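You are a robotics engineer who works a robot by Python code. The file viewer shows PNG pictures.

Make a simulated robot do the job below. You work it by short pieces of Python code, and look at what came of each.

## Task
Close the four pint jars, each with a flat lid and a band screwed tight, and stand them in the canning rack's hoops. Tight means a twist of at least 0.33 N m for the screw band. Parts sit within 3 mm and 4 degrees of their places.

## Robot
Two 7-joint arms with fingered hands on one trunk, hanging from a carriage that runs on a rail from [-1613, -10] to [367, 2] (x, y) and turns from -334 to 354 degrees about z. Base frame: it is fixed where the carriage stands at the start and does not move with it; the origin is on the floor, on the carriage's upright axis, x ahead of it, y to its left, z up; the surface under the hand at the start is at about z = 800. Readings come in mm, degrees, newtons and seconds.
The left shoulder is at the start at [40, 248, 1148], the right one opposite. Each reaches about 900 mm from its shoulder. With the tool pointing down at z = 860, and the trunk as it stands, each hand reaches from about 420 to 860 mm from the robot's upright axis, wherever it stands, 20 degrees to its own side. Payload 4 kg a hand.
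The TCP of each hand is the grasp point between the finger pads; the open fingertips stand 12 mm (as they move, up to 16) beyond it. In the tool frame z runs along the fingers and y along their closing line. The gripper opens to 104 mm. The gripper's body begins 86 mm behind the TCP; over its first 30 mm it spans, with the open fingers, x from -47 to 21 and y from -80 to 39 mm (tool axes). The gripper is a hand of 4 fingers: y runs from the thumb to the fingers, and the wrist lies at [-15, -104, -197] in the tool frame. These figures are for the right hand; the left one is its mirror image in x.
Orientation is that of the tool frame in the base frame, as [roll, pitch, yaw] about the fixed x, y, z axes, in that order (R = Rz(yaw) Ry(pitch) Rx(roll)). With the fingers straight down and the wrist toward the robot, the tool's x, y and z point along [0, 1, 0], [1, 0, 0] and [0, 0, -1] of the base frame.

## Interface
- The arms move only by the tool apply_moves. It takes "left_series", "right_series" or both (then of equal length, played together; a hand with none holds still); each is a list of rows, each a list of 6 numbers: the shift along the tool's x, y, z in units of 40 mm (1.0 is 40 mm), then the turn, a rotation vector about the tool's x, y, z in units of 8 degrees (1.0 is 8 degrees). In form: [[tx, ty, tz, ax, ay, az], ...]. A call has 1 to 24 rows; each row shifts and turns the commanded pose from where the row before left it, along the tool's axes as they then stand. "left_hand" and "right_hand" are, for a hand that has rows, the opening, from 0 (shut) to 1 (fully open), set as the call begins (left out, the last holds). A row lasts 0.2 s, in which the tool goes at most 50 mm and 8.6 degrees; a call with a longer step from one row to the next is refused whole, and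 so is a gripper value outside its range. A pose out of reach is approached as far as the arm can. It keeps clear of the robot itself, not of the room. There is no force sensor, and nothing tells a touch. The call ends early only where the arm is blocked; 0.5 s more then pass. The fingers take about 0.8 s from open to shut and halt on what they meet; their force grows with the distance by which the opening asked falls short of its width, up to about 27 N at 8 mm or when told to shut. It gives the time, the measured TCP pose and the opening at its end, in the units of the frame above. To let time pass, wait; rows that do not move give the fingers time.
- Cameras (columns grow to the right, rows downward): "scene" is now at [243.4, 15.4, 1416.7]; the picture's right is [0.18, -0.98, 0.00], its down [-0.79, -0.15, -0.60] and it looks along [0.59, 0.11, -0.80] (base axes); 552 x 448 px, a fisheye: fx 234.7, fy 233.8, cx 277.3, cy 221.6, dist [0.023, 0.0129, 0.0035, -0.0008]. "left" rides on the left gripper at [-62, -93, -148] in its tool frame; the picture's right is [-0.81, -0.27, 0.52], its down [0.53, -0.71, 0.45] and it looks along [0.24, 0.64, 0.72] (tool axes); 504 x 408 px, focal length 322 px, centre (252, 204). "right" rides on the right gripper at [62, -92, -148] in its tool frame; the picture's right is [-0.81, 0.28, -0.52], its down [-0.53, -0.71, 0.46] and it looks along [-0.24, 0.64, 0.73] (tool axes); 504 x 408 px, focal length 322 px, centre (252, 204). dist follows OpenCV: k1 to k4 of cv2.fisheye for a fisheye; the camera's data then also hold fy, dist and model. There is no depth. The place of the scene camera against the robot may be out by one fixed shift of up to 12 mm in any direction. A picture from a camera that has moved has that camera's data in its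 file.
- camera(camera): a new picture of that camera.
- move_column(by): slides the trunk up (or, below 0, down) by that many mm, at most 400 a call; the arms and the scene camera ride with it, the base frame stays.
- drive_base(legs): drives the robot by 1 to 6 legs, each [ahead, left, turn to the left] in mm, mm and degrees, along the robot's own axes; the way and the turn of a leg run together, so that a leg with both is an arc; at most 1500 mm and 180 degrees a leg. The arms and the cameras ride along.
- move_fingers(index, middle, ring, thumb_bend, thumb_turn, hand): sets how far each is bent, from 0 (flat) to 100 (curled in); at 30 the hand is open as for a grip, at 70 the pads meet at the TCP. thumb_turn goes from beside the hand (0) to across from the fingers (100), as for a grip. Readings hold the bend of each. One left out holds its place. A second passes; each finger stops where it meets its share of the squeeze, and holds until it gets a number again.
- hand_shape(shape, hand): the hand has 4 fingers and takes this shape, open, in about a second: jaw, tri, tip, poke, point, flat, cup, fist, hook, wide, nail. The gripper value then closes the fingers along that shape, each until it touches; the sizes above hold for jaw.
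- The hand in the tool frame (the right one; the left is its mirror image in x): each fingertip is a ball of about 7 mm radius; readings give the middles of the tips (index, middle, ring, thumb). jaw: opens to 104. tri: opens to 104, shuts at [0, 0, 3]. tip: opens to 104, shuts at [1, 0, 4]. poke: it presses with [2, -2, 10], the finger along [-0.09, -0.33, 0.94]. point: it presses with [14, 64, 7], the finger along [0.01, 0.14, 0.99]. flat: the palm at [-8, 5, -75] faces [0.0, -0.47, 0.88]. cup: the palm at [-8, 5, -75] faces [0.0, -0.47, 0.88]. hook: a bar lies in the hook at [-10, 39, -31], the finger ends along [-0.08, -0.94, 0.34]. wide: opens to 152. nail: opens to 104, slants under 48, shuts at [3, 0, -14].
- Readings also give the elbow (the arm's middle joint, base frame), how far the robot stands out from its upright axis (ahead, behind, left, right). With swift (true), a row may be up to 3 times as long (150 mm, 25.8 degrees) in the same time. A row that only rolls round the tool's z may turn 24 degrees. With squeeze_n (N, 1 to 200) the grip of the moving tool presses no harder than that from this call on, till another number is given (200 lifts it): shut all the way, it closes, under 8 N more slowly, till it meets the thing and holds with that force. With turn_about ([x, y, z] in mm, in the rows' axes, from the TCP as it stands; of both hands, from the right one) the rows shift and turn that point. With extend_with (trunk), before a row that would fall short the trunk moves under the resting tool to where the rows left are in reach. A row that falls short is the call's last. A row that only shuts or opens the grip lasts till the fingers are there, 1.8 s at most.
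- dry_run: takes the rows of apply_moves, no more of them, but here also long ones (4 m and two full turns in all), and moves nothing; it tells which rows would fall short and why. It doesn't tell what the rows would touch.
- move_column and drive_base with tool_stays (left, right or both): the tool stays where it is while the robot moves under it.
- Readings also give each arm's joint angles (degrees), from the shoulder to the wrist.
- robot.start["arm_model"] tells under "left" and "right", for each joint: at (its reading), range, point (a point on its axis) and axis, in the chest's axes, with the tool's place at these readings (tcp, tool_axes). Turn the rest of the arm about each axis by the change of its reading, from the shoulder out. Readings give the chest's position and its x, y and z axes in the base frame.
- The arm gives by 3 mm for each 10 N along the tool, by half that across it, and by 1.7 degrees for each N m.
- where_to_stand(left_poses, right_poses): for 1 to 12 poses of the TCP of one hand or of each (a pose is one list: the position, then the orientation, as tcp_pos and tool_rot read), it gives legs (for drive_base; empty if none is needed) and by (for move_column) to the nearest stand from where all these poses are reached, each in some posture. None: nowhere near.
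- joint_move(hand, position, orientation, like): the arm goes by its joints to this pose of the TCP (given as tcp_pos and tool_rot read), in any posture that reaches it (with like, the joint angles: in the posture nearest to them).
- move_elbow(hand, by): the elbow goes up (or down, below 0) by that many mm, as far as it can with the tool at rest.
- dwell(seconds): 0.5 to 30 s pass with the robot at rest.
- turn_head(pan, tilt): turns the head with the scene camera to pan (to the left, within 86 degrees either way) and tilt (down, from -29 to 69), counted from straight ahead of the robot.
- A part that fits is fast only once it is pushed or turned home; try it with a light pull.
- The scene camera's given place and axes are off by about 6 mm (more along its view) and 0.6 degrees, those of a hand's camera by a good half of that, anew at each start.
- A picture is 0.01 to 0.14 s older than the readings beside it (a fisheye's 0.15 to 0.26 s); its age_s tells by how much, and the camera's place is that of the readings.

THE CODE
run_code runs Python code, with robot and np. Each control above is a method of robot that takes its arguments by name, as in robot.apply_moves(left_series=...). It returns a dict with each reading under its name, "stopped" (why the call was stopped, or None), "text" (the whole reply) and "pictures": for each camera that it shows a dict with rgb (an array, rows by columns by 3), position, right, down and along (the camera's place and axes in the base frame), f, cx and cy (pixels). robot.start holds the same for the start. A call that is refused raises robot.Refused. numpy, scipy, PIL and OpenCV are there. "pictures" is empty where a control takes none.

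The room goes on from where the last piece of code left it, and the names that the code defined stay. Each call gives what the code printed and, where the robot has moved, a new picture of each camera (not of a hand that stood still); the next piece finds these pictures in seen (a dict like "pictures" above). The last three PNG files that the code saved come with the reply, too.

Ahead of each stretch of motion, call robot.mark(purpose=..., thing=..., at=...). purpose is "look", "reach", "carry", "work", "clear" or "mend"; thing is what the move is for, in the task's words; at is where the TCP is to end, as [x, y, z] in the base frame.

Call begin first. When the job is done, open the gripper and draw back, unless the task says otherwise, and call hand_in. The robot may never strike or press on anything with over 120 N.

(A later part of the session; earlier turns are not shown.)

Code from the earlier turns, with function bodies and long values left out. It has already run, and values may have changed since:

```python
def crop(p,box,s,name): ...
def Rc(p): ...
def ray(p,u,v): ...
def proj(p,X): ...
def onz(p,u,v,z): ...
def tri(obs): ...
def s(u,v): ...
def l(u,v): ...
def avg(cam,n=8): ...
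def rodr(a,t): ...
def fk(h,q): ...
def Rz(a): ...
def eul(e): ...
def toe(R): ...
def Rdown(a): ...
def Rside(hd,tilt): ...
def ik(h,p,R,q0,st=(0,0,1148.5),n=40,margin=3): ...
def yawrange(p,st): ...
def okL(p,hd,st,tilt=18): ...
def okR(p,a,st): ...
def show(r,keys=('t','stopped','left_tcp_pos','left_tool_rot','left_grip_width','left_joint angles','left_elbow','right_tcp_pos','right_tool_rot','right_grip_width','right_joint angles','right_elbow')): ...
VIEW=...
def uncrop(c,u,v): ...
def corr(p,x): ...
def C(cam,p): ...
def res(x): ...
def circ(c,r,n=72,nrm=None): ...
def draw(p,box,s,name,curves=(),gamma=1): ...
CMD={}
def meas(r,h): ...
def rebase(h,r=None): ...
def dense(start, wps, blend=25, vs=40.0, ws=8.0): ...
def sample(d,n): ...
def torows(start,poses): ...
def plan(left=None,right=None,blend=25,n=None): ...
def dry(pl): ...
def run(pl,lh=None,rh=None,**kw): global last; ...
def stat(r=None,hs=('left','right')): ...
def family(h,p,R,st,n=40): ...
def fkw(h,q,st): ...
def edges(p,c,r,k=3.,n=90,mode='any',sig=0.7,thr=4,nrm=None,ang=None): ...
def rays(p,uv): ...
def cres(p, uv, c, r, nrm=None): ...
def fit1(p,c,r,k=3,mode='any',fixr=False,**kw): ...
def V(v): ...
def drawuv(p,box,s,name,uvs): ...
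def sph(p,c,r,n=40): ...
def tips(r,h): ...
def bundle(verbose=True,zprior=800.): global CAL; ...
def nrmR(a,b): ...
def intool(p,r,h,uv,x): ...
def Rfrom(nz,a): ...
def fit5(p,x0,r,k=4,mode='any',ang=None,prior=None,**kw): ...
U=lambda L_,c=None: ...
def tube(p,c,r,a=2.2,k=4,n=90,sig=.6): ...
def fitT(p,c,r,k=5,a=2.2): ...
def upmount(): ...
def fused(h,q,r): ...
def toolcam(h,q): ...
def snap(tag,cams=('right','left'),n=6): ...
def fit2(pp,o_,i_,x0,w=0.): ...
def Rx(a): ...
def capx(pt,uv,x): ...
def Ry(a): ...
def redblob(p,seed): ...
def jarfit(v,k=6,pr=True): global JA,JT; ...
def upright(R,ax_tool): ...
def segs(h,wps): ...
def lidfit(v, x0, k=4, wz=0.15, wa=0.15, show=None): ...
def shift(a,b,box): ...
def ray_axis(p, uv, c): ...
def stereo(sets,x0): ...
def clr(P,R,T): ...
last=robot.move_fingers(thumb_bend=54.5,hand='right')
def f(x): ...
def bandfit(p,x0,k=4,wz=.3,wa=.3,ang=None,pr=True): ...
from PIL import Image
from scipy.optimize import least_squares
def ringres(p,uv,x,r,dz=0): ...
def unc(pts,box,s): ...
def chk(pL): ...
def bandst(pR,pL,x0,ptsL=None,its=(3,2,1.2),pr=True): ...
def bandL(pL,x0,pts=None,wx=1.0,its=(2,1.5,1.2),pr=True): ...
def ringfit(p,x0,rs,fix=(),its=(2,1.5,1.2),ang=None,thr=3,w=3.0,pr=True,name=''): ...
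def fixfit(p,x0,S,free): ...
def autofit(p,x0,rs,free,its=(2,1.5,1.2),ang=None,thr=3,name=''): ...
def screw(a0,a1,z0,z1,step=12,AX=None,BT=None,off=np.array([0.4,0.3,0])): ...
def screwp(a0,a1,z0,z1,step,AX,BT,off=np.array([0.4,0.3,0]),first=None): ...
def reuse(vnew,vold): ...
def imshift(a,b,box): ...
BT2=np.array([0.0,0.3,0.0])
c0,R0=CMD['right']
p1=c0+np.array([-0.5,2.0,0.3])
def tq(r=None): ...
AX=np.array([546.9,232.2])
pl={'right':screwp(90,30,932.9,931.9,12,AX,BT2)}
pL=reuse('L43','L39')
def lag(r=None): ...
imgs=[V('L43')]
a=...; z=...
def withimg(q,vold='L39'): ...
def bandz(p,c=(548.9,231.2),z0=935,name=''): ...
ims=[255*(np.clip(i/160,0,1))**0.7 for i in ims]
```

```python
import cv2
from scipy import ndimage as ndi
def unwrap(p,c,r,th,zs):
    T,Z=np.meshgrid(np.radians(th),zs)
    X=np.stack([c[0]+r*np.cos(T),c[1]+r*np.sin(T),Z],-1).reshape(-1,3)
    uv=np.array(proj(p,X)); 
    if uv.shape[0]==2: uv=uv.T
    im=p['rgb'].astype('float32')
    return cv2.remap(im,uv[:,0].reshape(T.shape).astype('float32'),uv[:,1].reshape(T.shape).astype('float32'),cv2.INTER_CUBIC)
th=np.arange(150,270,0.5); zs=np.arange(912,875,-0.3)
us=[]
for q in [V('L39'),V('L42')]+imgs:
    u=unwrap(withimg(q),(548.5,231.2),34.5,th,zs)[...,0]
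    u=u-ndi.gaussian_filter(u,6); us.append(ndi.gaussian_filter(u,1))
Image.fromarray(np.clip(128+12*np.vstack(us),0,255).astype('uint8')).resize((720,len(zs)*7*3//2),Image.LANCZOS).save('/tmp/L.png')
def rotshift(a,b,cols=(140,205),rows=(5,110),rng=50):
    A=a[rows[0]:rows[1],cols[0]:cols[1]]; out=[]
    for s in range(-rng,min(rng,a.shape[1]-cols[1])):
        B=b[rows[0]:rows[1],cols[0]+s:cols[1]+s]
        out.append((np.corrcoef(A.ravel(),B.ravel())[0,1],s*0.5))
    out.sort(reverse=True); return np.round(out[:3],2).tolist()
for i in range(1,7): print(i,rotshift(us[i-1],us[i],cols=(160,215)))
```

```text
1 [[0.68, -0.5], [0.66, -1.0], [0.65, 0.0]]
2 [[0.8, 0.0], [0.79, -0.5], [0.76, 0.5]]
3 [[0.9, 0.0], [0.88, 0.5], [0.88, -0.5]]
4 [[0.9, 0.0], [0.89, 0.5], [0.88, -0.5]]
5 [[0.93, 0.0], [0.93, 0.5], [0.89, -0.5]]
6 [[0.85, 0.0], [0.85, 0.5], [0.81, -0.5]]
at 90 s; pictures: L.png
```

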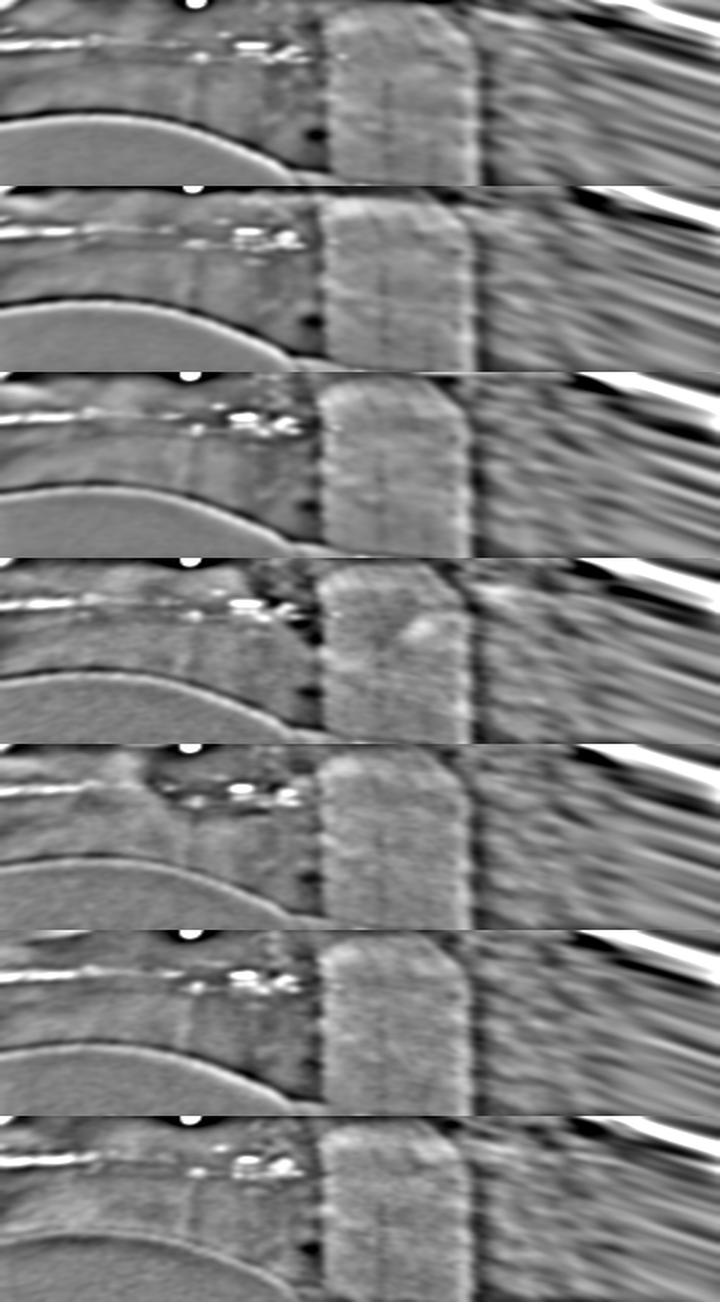

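```python
def usp(q,vold='L39',c=(548.5,231.2)):
    u=unwrap(withimg(q,vold),c,34.5,th,zs)[...,0]
    return ndi.gaussian_filter(u-ndi.gaussian_filter(u,6),1)
for i in range(1,7): print(i,rotshift(us[i-1],us[i],cols=(163,195),rows=(30,120),rng=40))
r=run({'right':screwp(a,a-14,z,z-0.1,7,AX,BT2)}); a-=14; z-=0.1
tq()
q=robot.camera(camera='left')['pictures']['left']; imgs.append(q); us.append(usp(q))
print(a,'bg',imshift(imgs[0],q,(100,0,300,110)),rotshift(us[-2],us[-1],cols=(163,195),rows=(30,120),rng=40))
bandz(withimg(q),z0=934.2)
```

```text
1 [[0.83, -0.5], [0.82, 0.0], [0.79, -1.0]]
2 [[0.77, 0.0], [0.76, -0.5], [0.73, 0.5]]
3 [[0.89, 0.0], [0.87, -0.5], [0.82, 0.5]]
4 [[0.88, 0.0], [0.87, 0.5], [0.82, -0.5]]
5 [[0.92, 0.0], [0.88, -0.5], [0.86, 0.5]]
6 [[0.85, 0.0], [0.81, 0.5], [0.81, -0.5]]
lag 0.30 pos [545.4, 233.1, 930.3] tips [[8.9, 40.9, 7.6], [-8.9, 40.8, 3.6], [0.2, -40.7, 3.4]] w 67.6
   L [552.6, 229.5, 865.8] [174.8, 68.1, 144.9] [[-6.3, 40.0, 3.8], [11.0, 41.1, 3.9], [26.4, 40.4, -0.1], [0.3, -43.0, 3.6]]
-40 bg [-0.24 -0.61] [[0.9, 0.0], [0.88, 0.5], [0.85, -0.5]]
 bead [548.9  231.2  933.74   0.     0.  ] inl 15 of 22
at 91 s; pictures: scene, right
```

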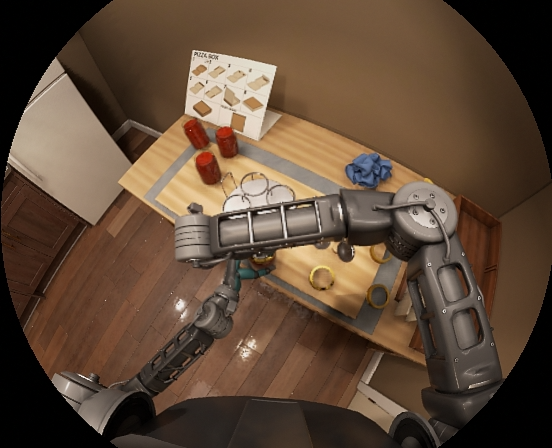

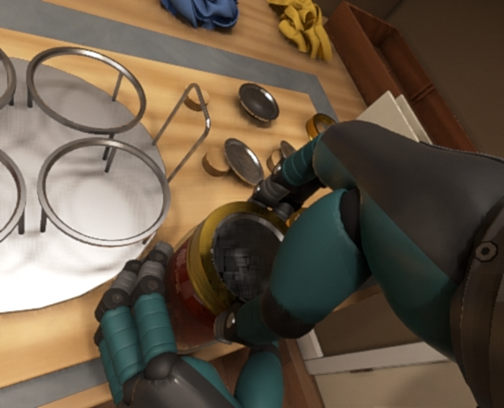

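```python
for i in range(3):
    r=run({'right':screwp(a,a-14,z,z-0.2,7,AX,BT2)}); a-=14; z-=0.2
    tq()
    q=robot.camera(camera='left')['pictures']['left']; imgs.append(q); us.append(usp(q))
    print(a,'bg',imshift(imgs[0],q,(100,0,300,110)),rotshift(us[-2],us[-1],cols=(163,195),rows=(30,120),rng=40))
    bandz(withimg(q),z0=933.8)
    if lag()>0.5: break
Image.fromarray(np.hstack([np.array(Image.fromarray(p['rgb'].astype('uint8')).crop((180,100,400,340)).resize((660,720),Image.LANCZOS)) for p in (imgs[4],imgs[-1])])).save('/tmp/L.png')
```

```text
lag 0.30 pos [545.3, 232.9, 930.2] tips [[8.9, 40.9, 7.6], [-8.9, 40.8, 3.6], [0.8, -40.7, 3.5]] w 67.7
   L [552.6, 229.2, 865.7] [174.8, 68.1, 144.9] [[-6.1, 39.2, 3.9], [11.0, 41.1, 3.9], [26.4, 40.4, -0.1], [0.3, -43.0, 3.6]]
-54 bg [-0.46 -0.53] [[0.88, 0.0], [0.85, -0.5], [0.83, 0.5]]
 bead [548.9  231.2  933.41   0.     0.  ] inl 16 of 20
lag 0.40 pos [546.3, 233.6, 930.6] tips [[8.9, 40.9, 7.6], [-8.1, 42.1, 3.5], [-2.4, -39.8, 2.8]] w 67.8
   L [552.7, 229.3, 865.8] [174.6, 68.2, 144.5] [[-6.1, 39.2, 3.9], [11.0, 41.1, 3.9], [26.4, 40.4, -0.1], [0.3, -43.0, 3.6]]
-68 bg [-1.6  -1.19] [[0.82, 0.0], [0.81, -0.5], [0.76, 0.5]]
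 bead [548.9  231.2  934.75   0.     0.  ] inl 20 of 24
lag 1.70 pos [547.2, 232.4, 931.2] tips [[8.9, 40.9, 7.6], [-8.1, 42.1, 3.5], [-6.1, -38.9, 3.1]] w 66.9
   L [553.0, 227.4, 866.8] [174.8, 68.4, 143.6] [[-7.1, 38.9, 3.7], [11.0, 41.1, 3.9], [26.4, 40.4, -0.1], [1.5, -44.0, 3.9]]
-82 bg [-6.4  -3.55] [[0.57, 0.0], [0.56, -0.5], [0.52, 0.5]]
 bead [548.9  231.2  934.33   0.     0.  ] inl 18 of 22
at 93 s; pictures: scene, right, L.png
```

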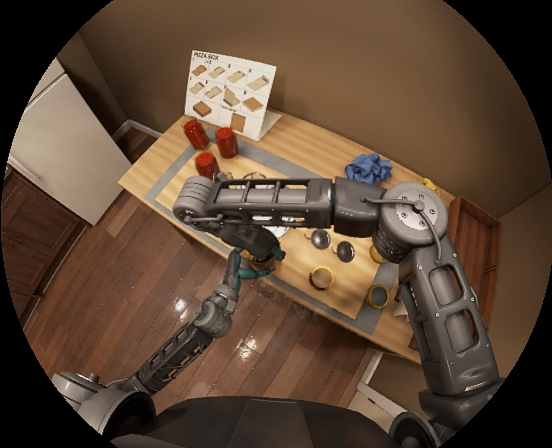

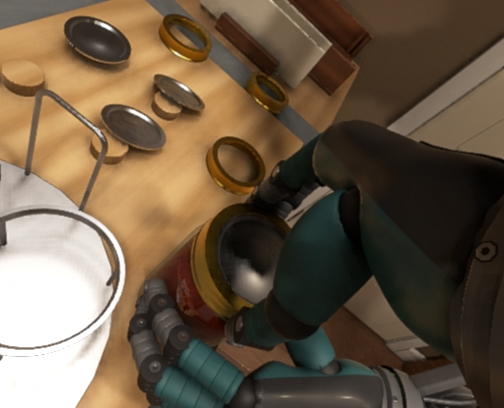

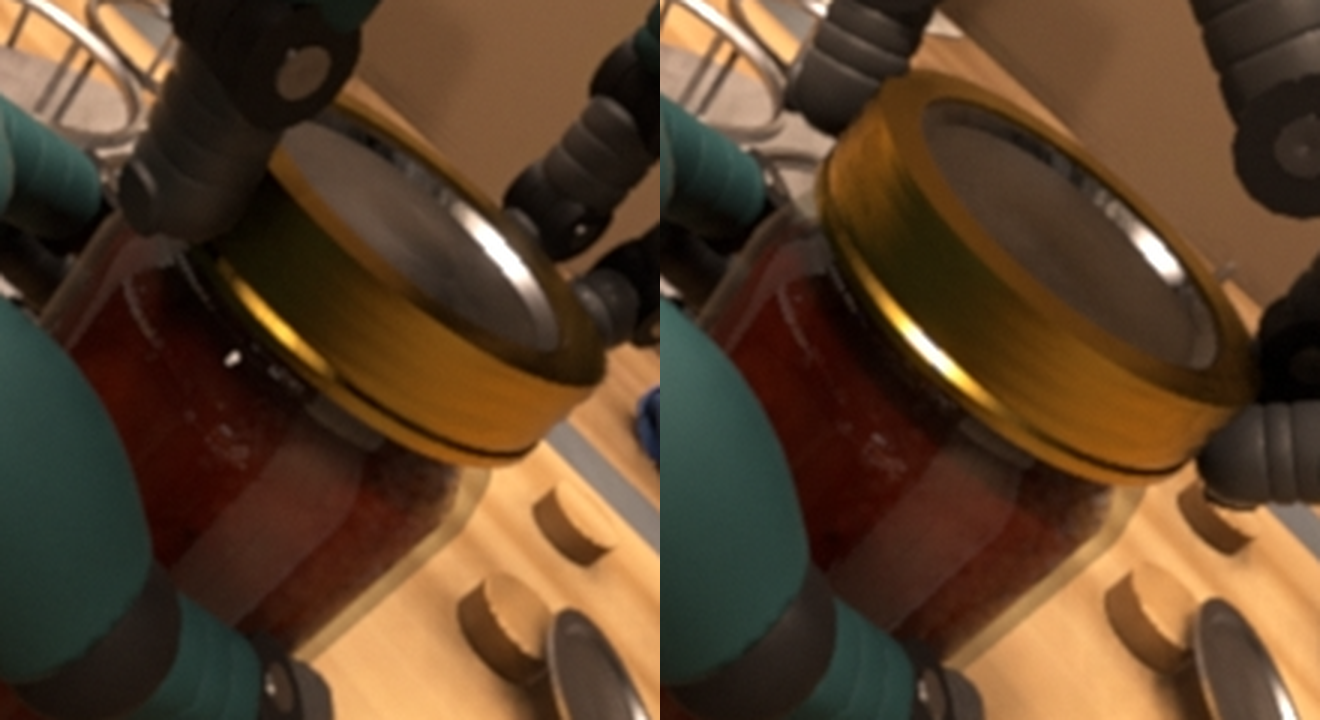

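```python
cl,Rl=CMD['left']; cr,Rr=CMD['right']
hd=np.radians(-30); back=-np.array([np.cos(hd),np.sin(hd),0])
print(cl,toe(Rl))
L=segs('left',[(cl,Rl,1),(cl+back*8,Rl,1),(cl+back*75+[0,0,4],Rl,3),(cl+back*85+[0,12,6],Rl,1)])
Rr_=[(cr,Rdown(a+4)),(cr,Rdown(a+6)),(cr,Rdown(a+6)),(cr+[0,0,5],Rdown(a+8)),(cr+[0,0,12],Rdown(a+10)),(cr+[0,0,20],Rdown(a+13))]
print(len(L),len(Rr_))
robot.mark(purpose='carry',thing='closed jar 1 to the rack',at=(cr+[0,0,20]).tolist())
r=run({'left':L,'right':Rr_},lh=0.88)
stat()
snap('44')
P,R=VIEW['R44'][1]['tool']
xb=bandfit(V('R44'),np.r_[P+R@np.array([0,0.5,-3.5]),0,0],k=3)
print(np.round(R.T@(np.array(xb[:3])-P),2))
```

```text
[551.15 229.22 866.22] [175.24  68.1  145.5 ]
6 6
t 95.1 stopped None chest [223.7, 1.1, 1225.8]
left pos [479.1 283.9 871.4] rot [174.4, 68.2, 145.0] err [ 1.56  0.18 -0.82] [ 0.2  -0.26  0.28] w 91.4
   q [-44.3, 32.0, -14.7, 133.9, -47.5, -16.3, 136.4] elbow [-81.7, 308.6, 1005.0]
   tips [[-6.2, 53.2, 3.6], [10.9, 52.4, 4.1], [27.3, 52.8, 0.2], [0.5, -53.9, 3.1]] bend [35.0, 35.0, 35.0, 35.0, 98.0]
right pos [545.2 231.5 949.6] rot [179.8, 0.2, 20.9] err [-1.26 -0.7  -0.8 ] [-0.26  0.12 -0.1 ] w 66.6
   q [88.9, -6.8, -101.0, 83.2, -85.6, 116.1, 6.6] elbow [624.9, 6.3, 1212.2]
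   tips [[7.5, 42.7, 7.1], [-10.5, 41.2, 5.0], [-25.2, -3.9, -66.3], [2.0, -38.0, 4.3]] bend [40.0, 43.0, 100.0, 49.0, 99.0]
band [547.42 231.12 953.66   0.42  -3.83] inliers 40 of 55
[ 0.88  1.23 -3.15]
at 96 s; pictures: scene, right, left
```

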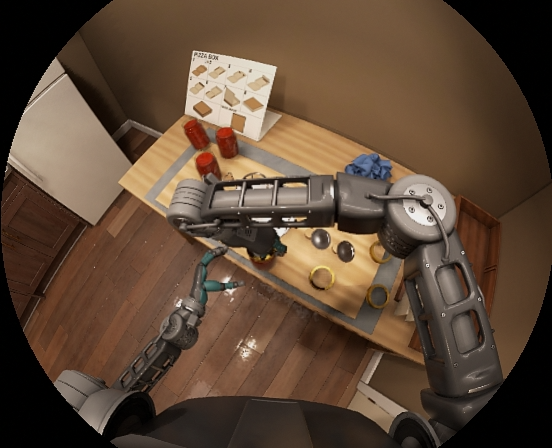

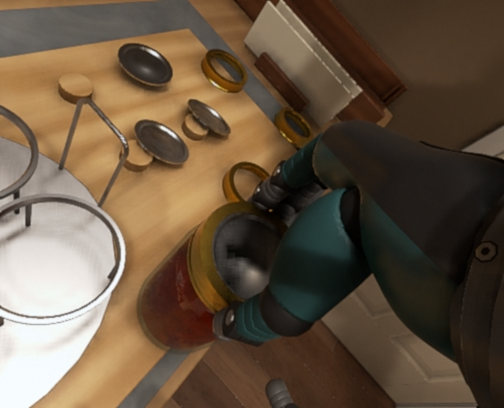

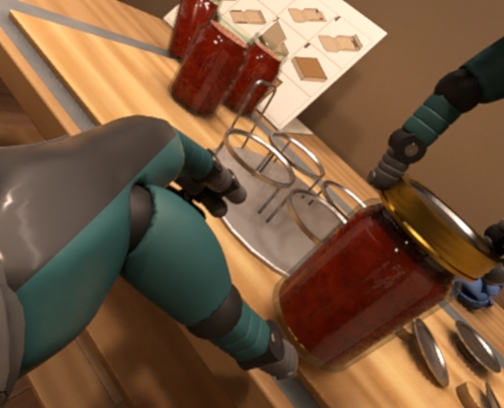

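```python
pL=V('L44'); pR=V('R44')
def jarcurves(top,n=np.array([0,0,1.])):
    Rn=Rfrom(-n,0)@np.diag([1,-1,-1]) if False else nrmR(np.degrees(-n[1]),np.degrees(n[0]))
    top=np.array(top,float)
    return [circ(top,35.9,nrm=Rn),circ(top-15.5*n,36.6,nrm=Rn),circ(top-26*n,38,nrm=Rn),circ(top-119*n,38,nrm=Rn)]
cur=jarcurves([547,231.3,952.5])
draw(pL,(260,150,504,390),4,'/tmp/a.png',cur,gamma=0.7)
draw(pR,(120,180,310,380),5,'/tmp/b.png',cur,gamma=0.6)
```

```text
at 96 s; pictures: a.png, b.png
```

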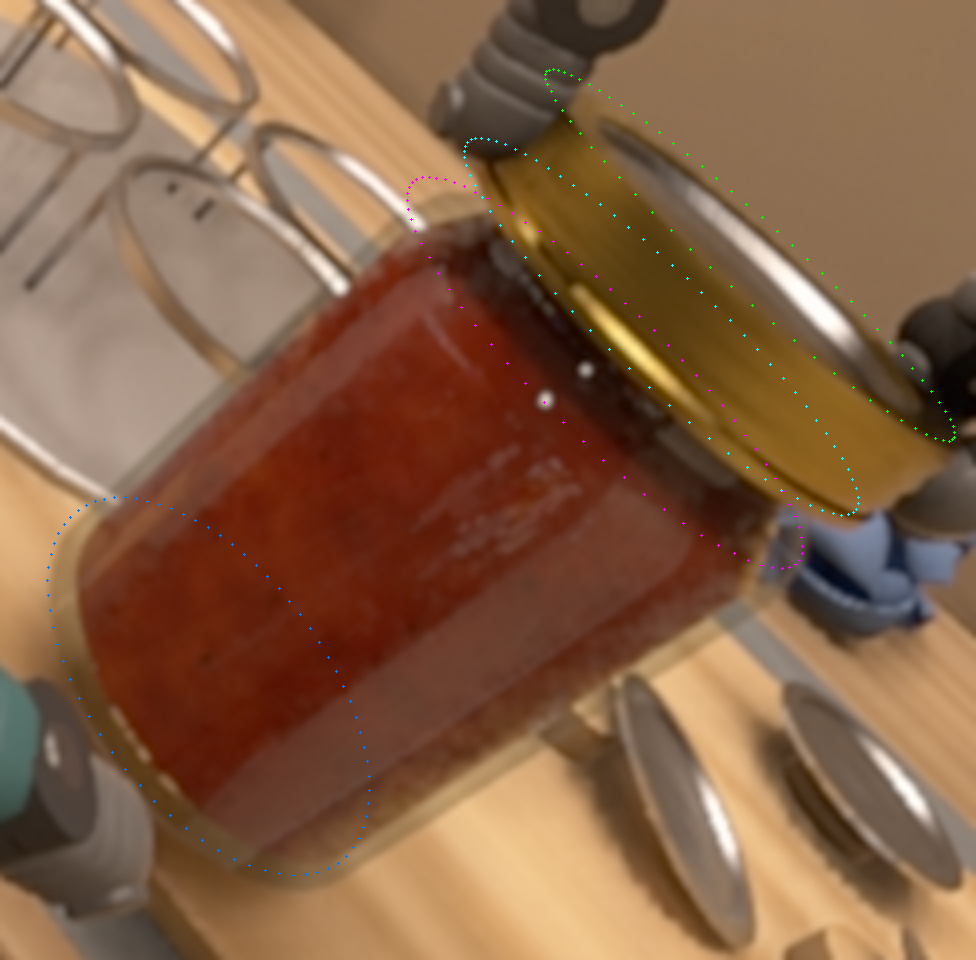

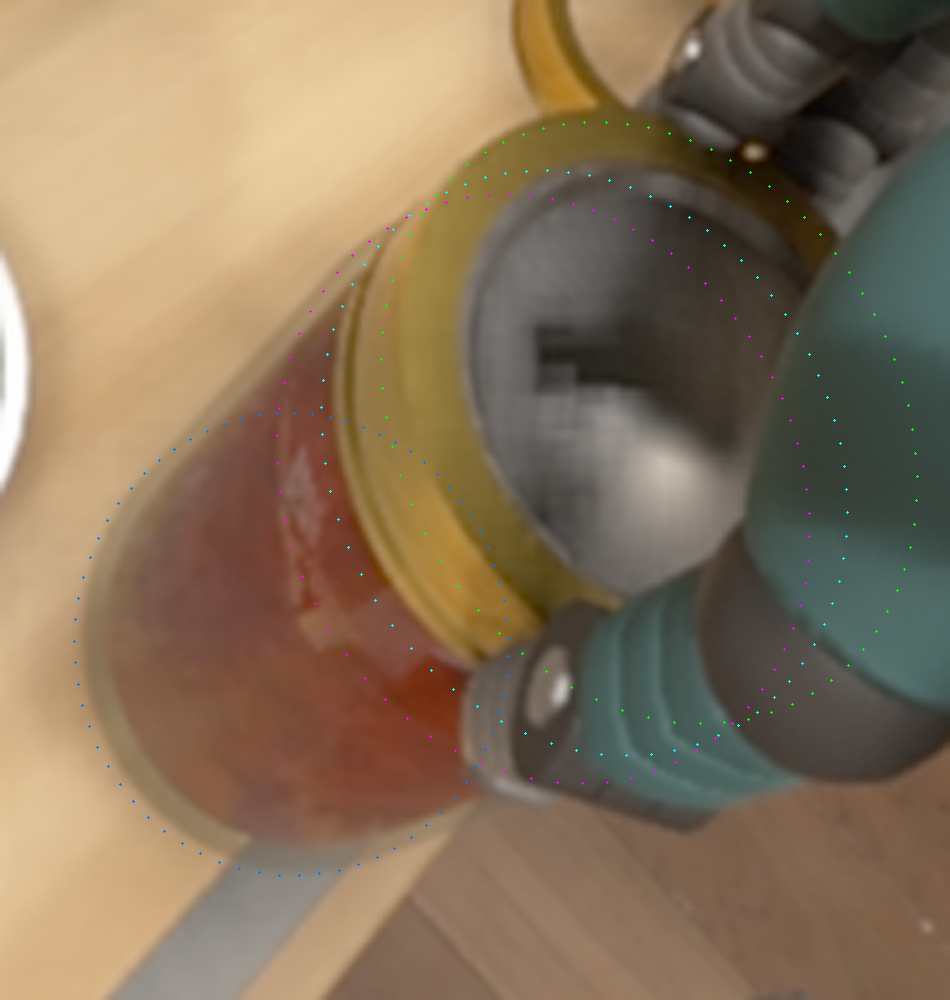

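```python
cl,Rl=CMD['left']; cr,Rr=CMD['right']
FL=np.array([732,383.5]); 
Rg=Rside(-30,18)
J2=np.array([703.5,553.2])
pre=np.r_[J2,864]+back*88
pl=plan(right=[(cr+[3,3,45],Rdown(-55)),(np.array([640,307,1005.]),Rdown(-10)),(np.r_[FL,995]-Rdown(35)@np.array([0,1.5,0]),Rdown(35),1.3)],
        left=[(np.array([490,440,880.]),Rg),(np.array([555,585,875.]),Rg),(pre,Rg)],blend=30)
print(len(pl['right']),len(pl['left']))
print(dry(pl))
```

```text
16 16
every row is in reach
left fingertips at the last pose, as now bent (base frame): [[658.0, 641.0, 870.0], [654.0, 644.0, 854.0], [646.0, 648.0, 840.0], [603.0, 550.0, 864.0]]
right fingertips at the last pose, as now bent (base frame): [[761.0, 413.0, 988.0], [771.0, 398.0, 990.0], [741.0, 359.0, 1060.0], [699.0, 361.0, 990.0]]
at 96 s; pictures: scene
```

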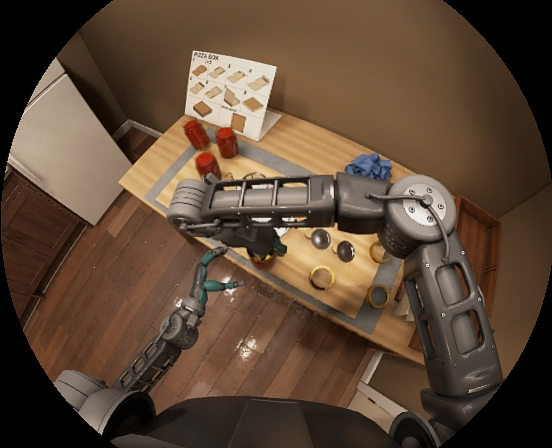

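```python
pl=plan(right=[(cr+[0,0,58],Rdown(-50)),(np.array([640,307,1008.]),Rdown(-8)),(np.r_[FL,995]-Rdown(35)@np.array([0,1.5,0]),Rdown(35),1.3)],
        left=[(np.array([490,440,880.]),Rg),(np.array([555,585,875.]),Rg),(pre,Rg)],blend=20)
print([np.round(p).tolist() for p,_ in pl['right'][:7]],len(pl['right']))
robot.mark(purpose='carry',thing='closed jar 1 to the far left hoop',at=[732,383.5,995])
r=run(pl,lh=1.0)
stat()
snap('45')
pR=V('R45'); pL=V('L45')
P,R=VIEW['R45'][1]['tool']
top=P+R@np.array([0,2.0,-2.5])
cur=jarcurves(top)+[circ(np.r_[FL,861],41.5),circ(np.r_[FL,861],46)]
draw(pR,(90,170,310,390),5,'/tmp/b.png',cur,gamma=0.7)
```

```text
[[546.0, 232.0, 968.0], [546.0, 232.0, 988.0], [548.0, 234.0, 1006.0], [563.0, 246.0, 1008.0], [580.0, 259.0, 1008.0], [598.0, 273.0, 1008.0], [616.0, 288.0, 1008.0]] 16
t 99.6 stopped None chest [224.4, 1.7, 1226.1]
left pos [628.3 597.3 864.6] rot [178.7, 72.1, 148.7] err [1.01 0.1  0.6 ] [ 0.29 -0.29 -0.06] w 98.4
   q [10.8, 52.3, -28.3, 83.2, -21.9, 6.8, 152.2] elbow [94.6, 496.5, 1024.5]
   tips [[-5.6, 58.3, 3.2], [11.5, 58.8, 4.1], [27.0, 58.9, 0.6], [-0.6, -60.0, 0.5]] bend [30.0, 30.0, 30.0, 34.0, 97.0]
right pos [731.2 382.1 993.9] rot [-180.0, -0.2, 125.1] err [ 0.43 -0.54 -1.1 ] [0.16 0.11 0.1 ] w 65.9
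   q [93.2, 2.5, -100.0, 71.4, -118.7, 65.6, -109.6] elbow [656.8, -37.5, 1240.0]
   tips [[8.9, 41.8, 5.6], [-8.6, 42.8, 5.1], [-25.2, -3.9, -66.3], [-0.6, -39.1, 3.0]] bend [41.0, 43.0, 100.0, 49.0, 99.0]
at 100 s; pictures: scene, right, left, b.png
```

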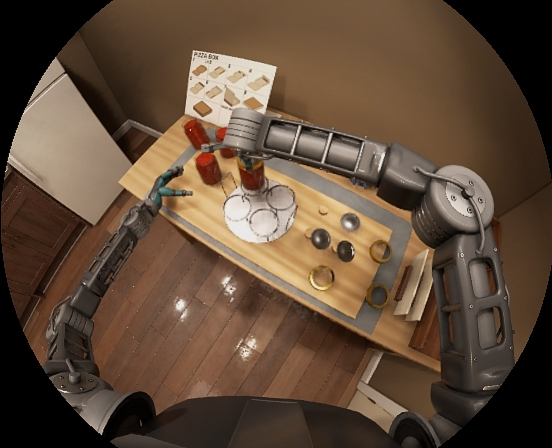

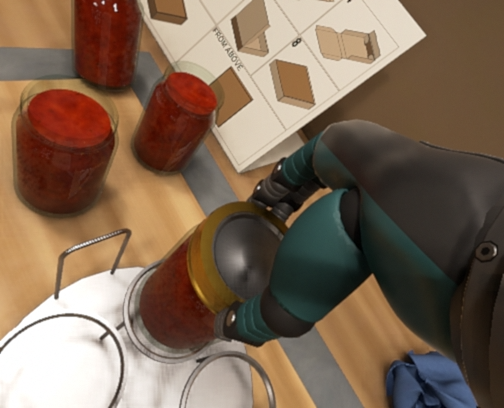

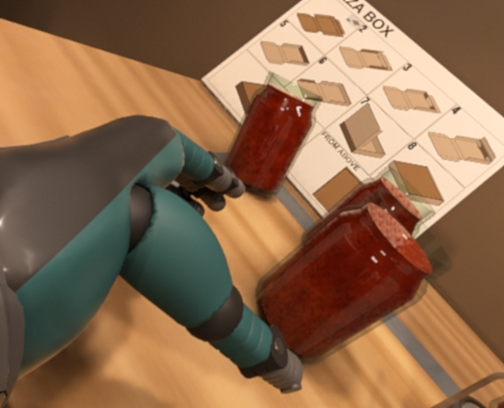

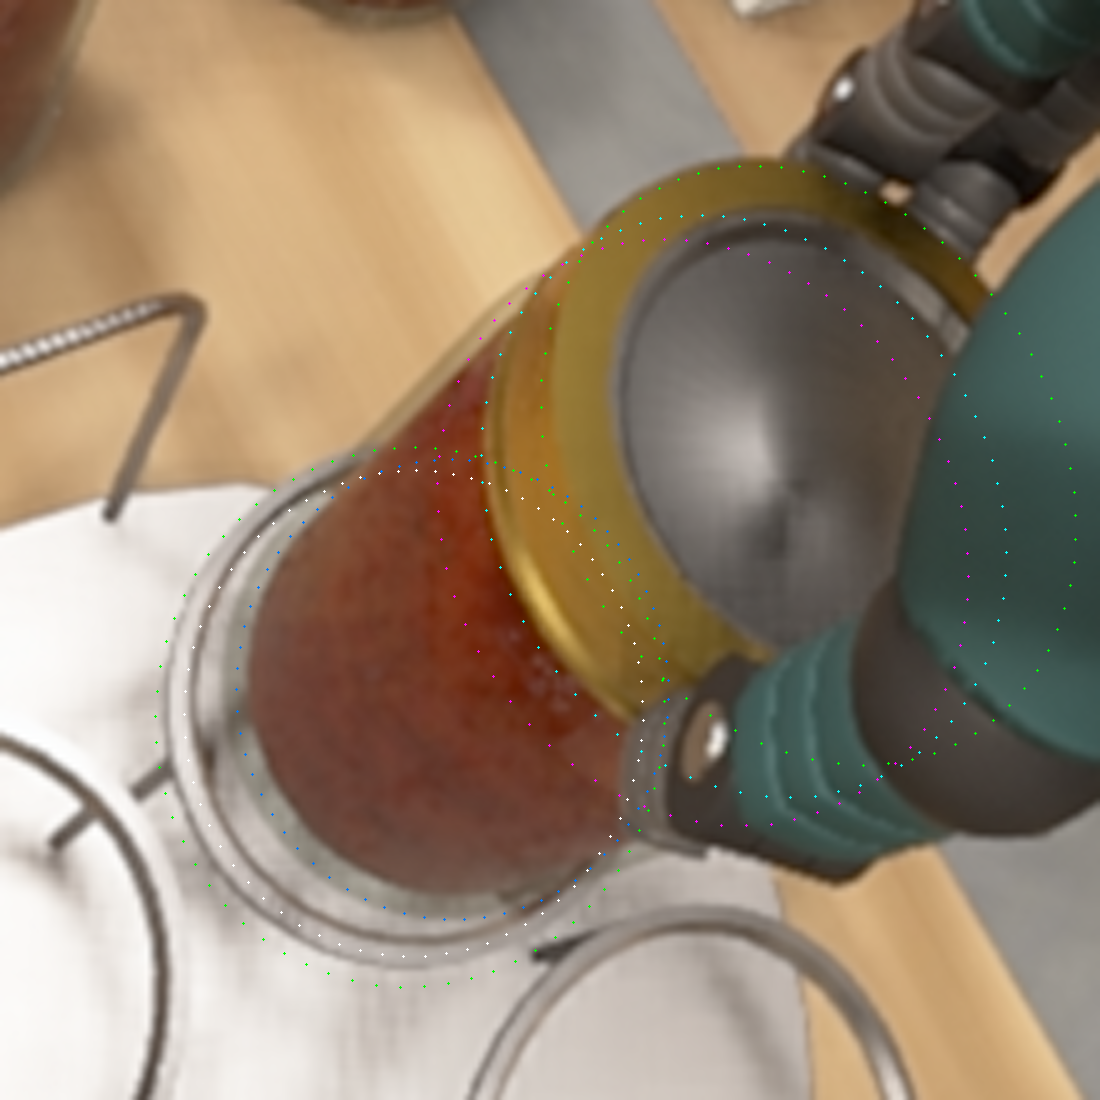

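```python
HO={'FL':(732,383.5),'FR':(733.5,286),'NL':(635,382.5),'NR':(635.5,285)}
def hoopcur(c,zt=861): return [circ(np.r_[c,zt],41.5),circ(np.r_[c,zt],46),circ(np.r_[c,zt-4],41.5),circ(np.r_[c,zt-4],46)]
draw(pR,(0,240,290,408),4,'/tmp/a.png',[np.vstack([hoopcur(HO[k])[i] for k in HO]) for i in range(4)],gamma=1.5)
draw(V('L44'),(200,100,380,260),6,'/tmp/b.png',[np.vstack([hoopcur(HO[k])[i] for k in HO]) for i in range(4)],gamma=1)
draw(V('R43'),(120,50,320,230),5,'/tmp/c.png',[np.vstack([hoopcur(HO[k])[i] for k in HO]) for i in range(4)],gamma=1)
```

```text
at 100 s; pictures: a.png, b.png, c.png
```

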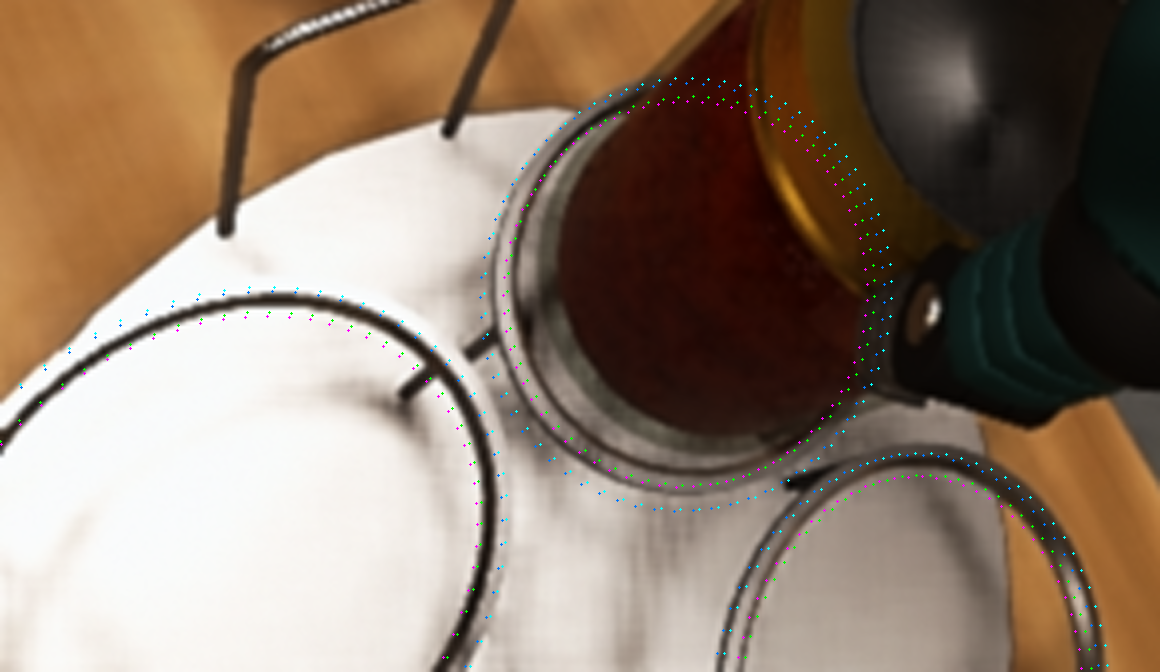

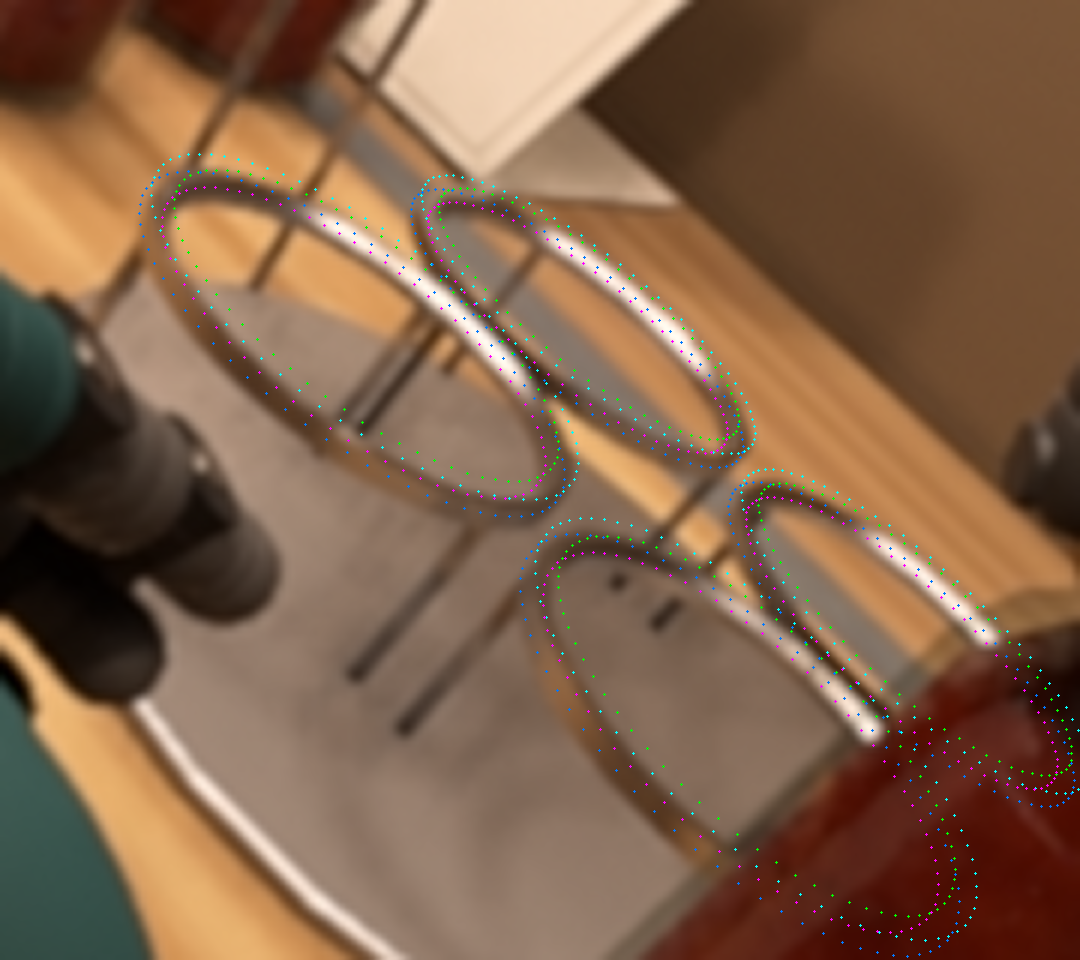

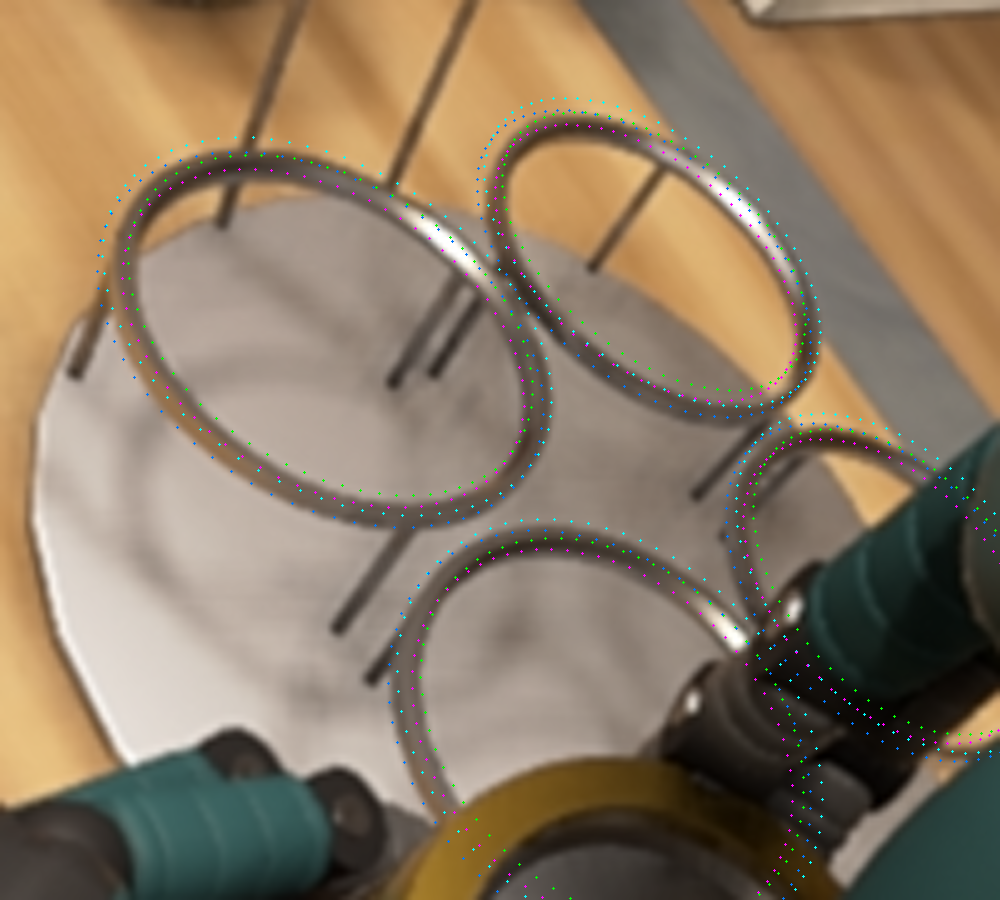

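```python
D={'R43':((120,50),5,{'NL':[(255,160),(190,172),(140,205),(122,265),(135,340),(175,405),(235,462),(310,502),(400,517),(480,505),(530,455),(542,390),(525,325),(470,262),(400,207),(320,171)],
 'FL':[(580,125),(525,140),(497,195),(505,260),(550,325),(620,380),(700,410),(760,408),(803,370),(807,310),(778,250),(725,192),(655,145)],
 'NR':[(555,538),(480,555),(425,605),(405,680),(415,765),(440,815),(640,560),(715,615)],
 'FR':[(830,438),(775,452),(745,510),(755,590),(900,460),(980,745)]}),
'L44':((200,100),6,{'NL':[(210,185),(165,205),(165,265),(215,350),(300,425),(400,485),(490,512),(545,500),(560,450),(520,375),(440,295),(350,228),(280,195)],
 'FL':[(460,205),(430,215),(445,270),(510,345),(600,415),(680,455),(730,460),(738,420),(700,360),(630,295),(560,243)],
 'NR':[(600,548),(550,565),(535,625),(560,705),(620,780),(700,850),(690,570),(780,635),(860,720)],
 'FR':[(780,495),(750,510),(770,580),(830,660),(860,520),(930,575),(985,635)]}),
'R45':((0,240),4,{'FL':[(505,280),(520,355),(570,430),(640,473),(700,483),(760,470),(515,205),(560,135),(620,97)],
 'FR':[(925,457),(860,470),(790,520),(745,600),(732,660),(1000,475),(1060,545),(1090,640)]})}
ks=['FL','FR','NL','NR']; VV={v:V(v) for v in D}
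def f(x):
    out=[]
    for j,(v,(o,s,d)) in enumerate(D.items()):
        off=x[10+3*j:13+3*j]
        for k,pts in d.items():
            i=ks.index(k)
            out.append(cres(VV[v],unc(pts,o,s),np.r_[x[2*i:2*i+2],x[8]]+off,x[9])/0.5)
        out.append(off/0.9)
    return np.concatenate(out)
x0=np.r_[np.ravel([HO[k] for k in ks]),858,43.5,np.zeros(9)]
o=least_squares(f,x0,loss='soft_l1'); xh=o.x
print(np.round(xh,1),np.std(o.fun)*0.5)
print('FL in R45',xh[:2]+xh[16:18],xh[8]+xh[18])
# jar bottom in R45
ptsb=unc([(228,680),(240,760),(275,835),(340,895),(430,922),(510,912),(235,600),(270,530)],(90,170),5)
for zb in (875,877,879):
    x,fun=fixfit(pR,np.r_[732,383,zb,0,0],[(ptsb,37.7,0)],(0,1)); print(zb,np.round(x[:2],1),np.round(fun,1))
xb=bandfit(pR,np.r_[top,0,0],k=3)
```

```text
[737.  383.5 737.5 284.5 638.8 383.5 637.8 285.1 854.4  44.4   0.4  -0.1  -0.3  -0.3  -1.    1.6  -0.1   1.6  -0.5] 0.7055492907506083
FL in R45 [736.95 385.16] 853.8935498008318
875 [731.7 383.3] [-0.2  0.4  0.1 -0.1  0.1 -0.1 -2.3 -3.6]
877 [731.2 383.4] [-0.1  0.5  0.1 -0.2  0.  -0.  -2.1 -3.2]
879 [730.6 383.5] [ 0.   0.5 -0.  -0.3  0.   0.1 -1.9 -2.9]
band [ 728.26  382.75 1003.86    0.25    6.45] inliers 58 of 82
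at 100 s; pictures: none, as the robot has not moved
```

```python
def hc(x): return [np.vstack([circ(np.r_[x[2*i:2*i+2],x[8]],x[9]) for i in range(4)])]
old=[np.vstack([circ(np.r_[HO[k],859],43.7) for k in ks])]
draw(V('R44'),(0,150,160,340),5,'/tmp/a.png',hc(xh)+old,gamma=1.5)
draw(V('R42'),(260,260,430,408),6,'/tmp/b.png',hc(xh)+old,gamma=1.5)
draw(V('R41'),(270,260,470,408),5,'/tmp/c.png',hc(xh)+old,gamma=1.5)
```

```text
at 100 s; pictures: a.png, b.png, c.png
```

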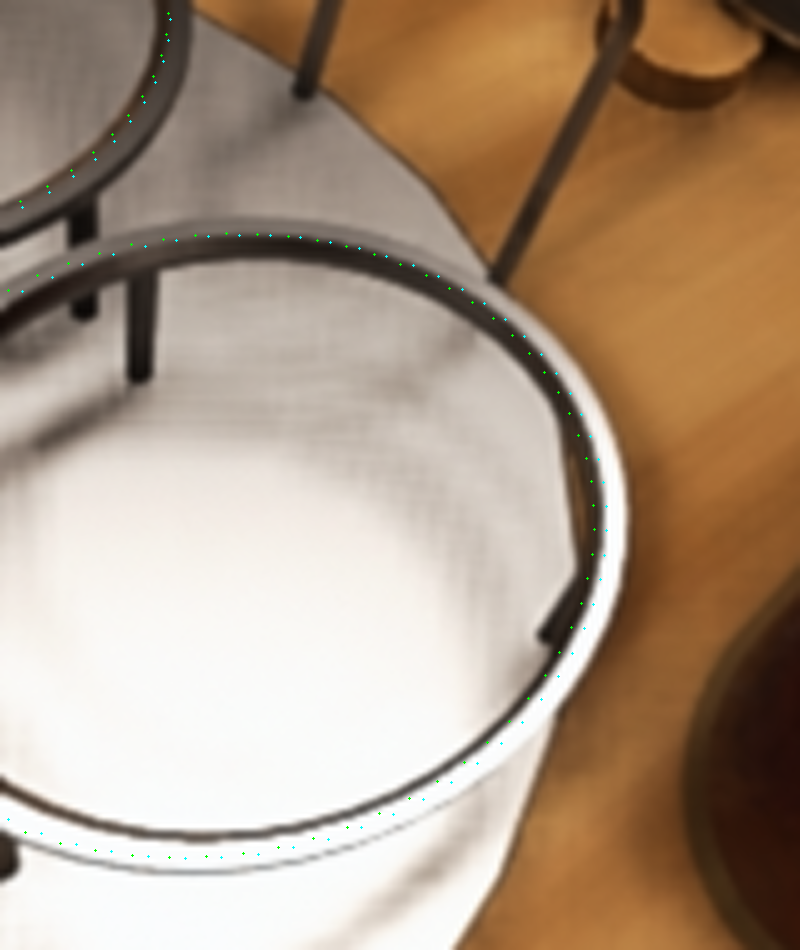

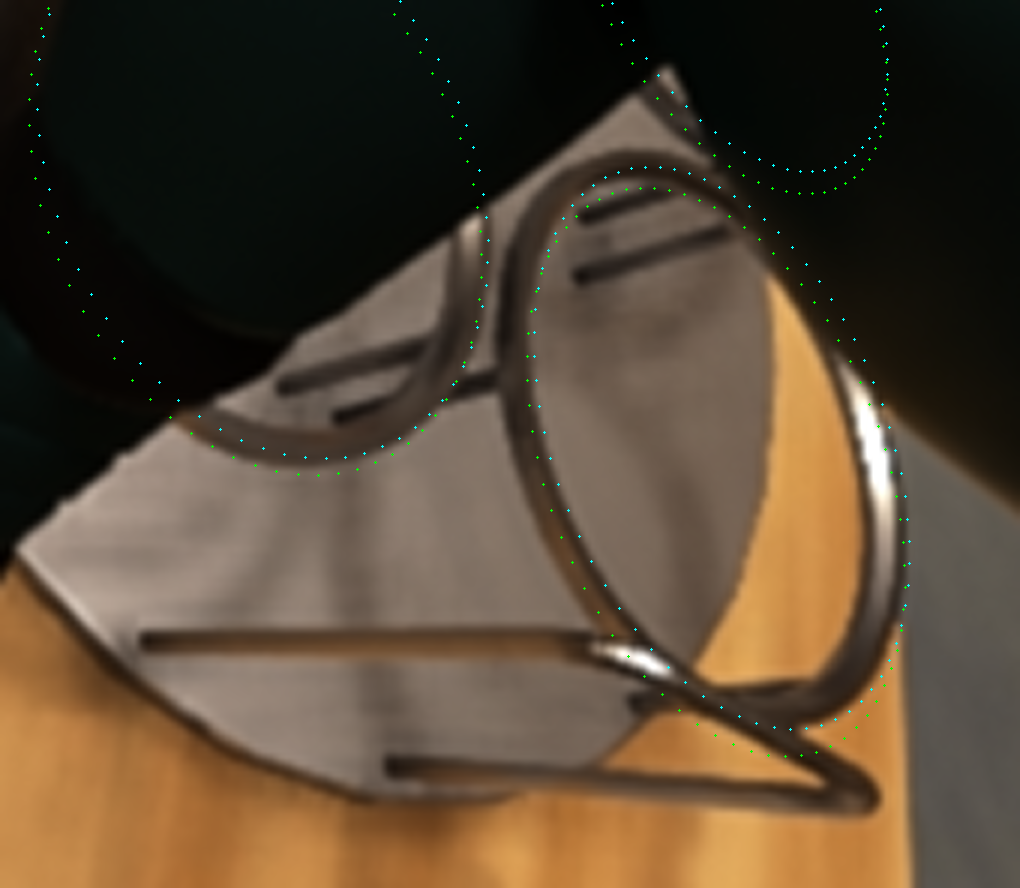

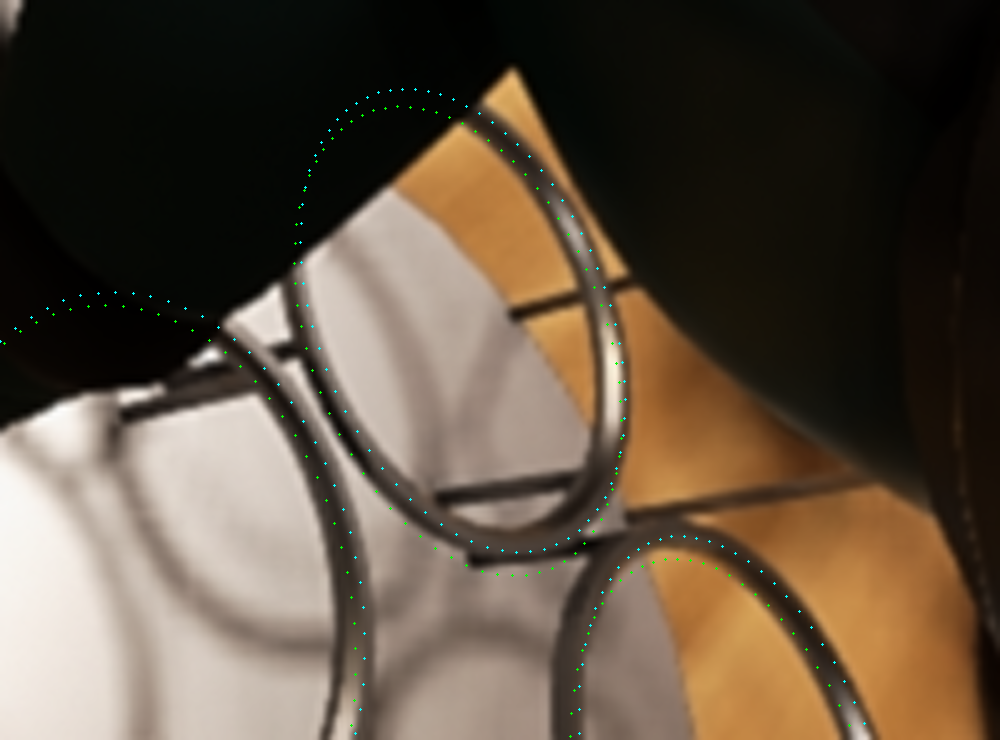

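```python
from scipy.spatial.transform import Rotation as Ro
def assign(v,pts,o,s):
    return min(ks,key=lambda k: np.abs(cres(V(v),unc(pts,o,s),np.r_[HO[k],858],43.7)).mean())
new={'R44':((0,150),5,[[(0,315),(120,257),(250,238),(400,265),(510,325),(580,410),(603,520),(580,630),(520,715),(420,795),(300,843),(190,853),(70,838)],[(170,0),(165,70),(130,140),(70,195),(0,225)]]),
'R42':((260,260),6,[[(640,163),(570,185),(525,245),(510,340),(520,440),(555,540),(605,620),(770,712),(830,695),(870,620),(882,520),(868,420),(700,180)],[(470,230),(462,320),(430,390),(380,432),(310,448),(240,438),(200,420)]]),
'R41':((270,260),5,[[(490,120),(545,185),(590,270),(610,370),(605,460),(570,520),(520,542),(460,530),(400,490),(345,420),(305,335),(290,280)],[(240,340),(295,410),(335,510),(352,620),(345,720)],[(565,720),(572,620),(615,550),(680,533),(750,570),(815,650),(855,720)]])}
for v,(o_,s,L_) in new.items():
    D[v]=(o_,s,{assign(v,p,o_,s):p for p in L_}); print(v,list(D[v][2]))
VV={v:V(v) for v in D}
def pert(p,t,w,wm=None):
    q=dict(p); M=np.array([p['right'],p['down'],p['along']]).T
    M=Ro.from_rotvec(np.radians(w)).as_matrix()@M
    if wm is not None: M=M@Ro.from_rotvec(np.radians(wm)).as_matrix()
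    q['right'],q['down'],q['along']=M.T; q['position']=np.array(p['position'])+t; return q
def f(x):
    out=[x[10:13]/0.2]
    for j,(v,(o,s,d)) in enumerate(D.items()):
        e=x[13+6*j:19+6*j]
        p=pert(VV[v],e[:3],e[3:],x[10:13] if v[0]=='R' else None)
        for k,pts in d.items():
            i=ks.index(k)
            out.append(cres(p,unc(pts,o,s),np.r_[x[2*i:2*i+2],x[8]],x[9])/0.5)
        out+= [e[:3]/0.9,e[3:]/0.15]
    return np.concatenate(out)
x0=np.r_[np.ravel([HO[k] for k in ks]),858,43.5,np.zeros(3+6*len(D))]
o=least_squares(f,x0,loss='soft_l1'); xh=o.x
print(np.round(xh[:13],1),np.std(o.fun)*0.5); print(np.round(xh[13:].reshape(-1,6),2))
j=list(D).index('R45'); e=xh[13+6*j:19+6*j]; p45=pert(pR,e[:3],e[3:],xh[10:13])
ptsb=unc([(228,680),(240,760),(275,835),(340,895),(430,922),(510,912)],(90,170),5)
for zb in (875,877,879):
    x,fun=fixfit(p45,np.r_[732,383,zb,0,0],[(ptsb,37.7,0)],(0,1)); print(zb,np.round(x[:2],1),np.round(fun,1))
```

```text
R44 ['NR', 'FR']
R42 ['FR', 'NR']
R41 ['NL', 'NR', 'FL']
[734.1 383.3 734.6 285.2 636.5 383.2 636.5 285.2 853.6  44.   -0.4  -0.1   0. ] 0.5724666427232963
[[-0.38  0.23 -0.07  0.03 -0.05  0.33]
 [ 0.3   0.57  0.44  0.06  0.54  0.08]
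 [-0.54 -0.17 -0.64 -0.05  0.07  0.04]
 [ 0.28  0.27  0.11  0.05 -0.08 -0.18]
 [-0.15 -0.19  0.5  -0.05 -0.09 -0.08]
 [ 0.45 -0.82 -0.39 -0.02 -0.01 -0.03]]
875 [729.3 381.8] [-0.2  0.4  0.1 -0.1  0.1 -0. ]
877 [728.7 381.9] [-0.1  0.4  0.  -0.2  0.   0. ]
879 [728.2 382. ] [ 0.   0.4 -0.1 -0.3  0.   0.1]
at 100 s; pictures: none, as the robot has not moved
```

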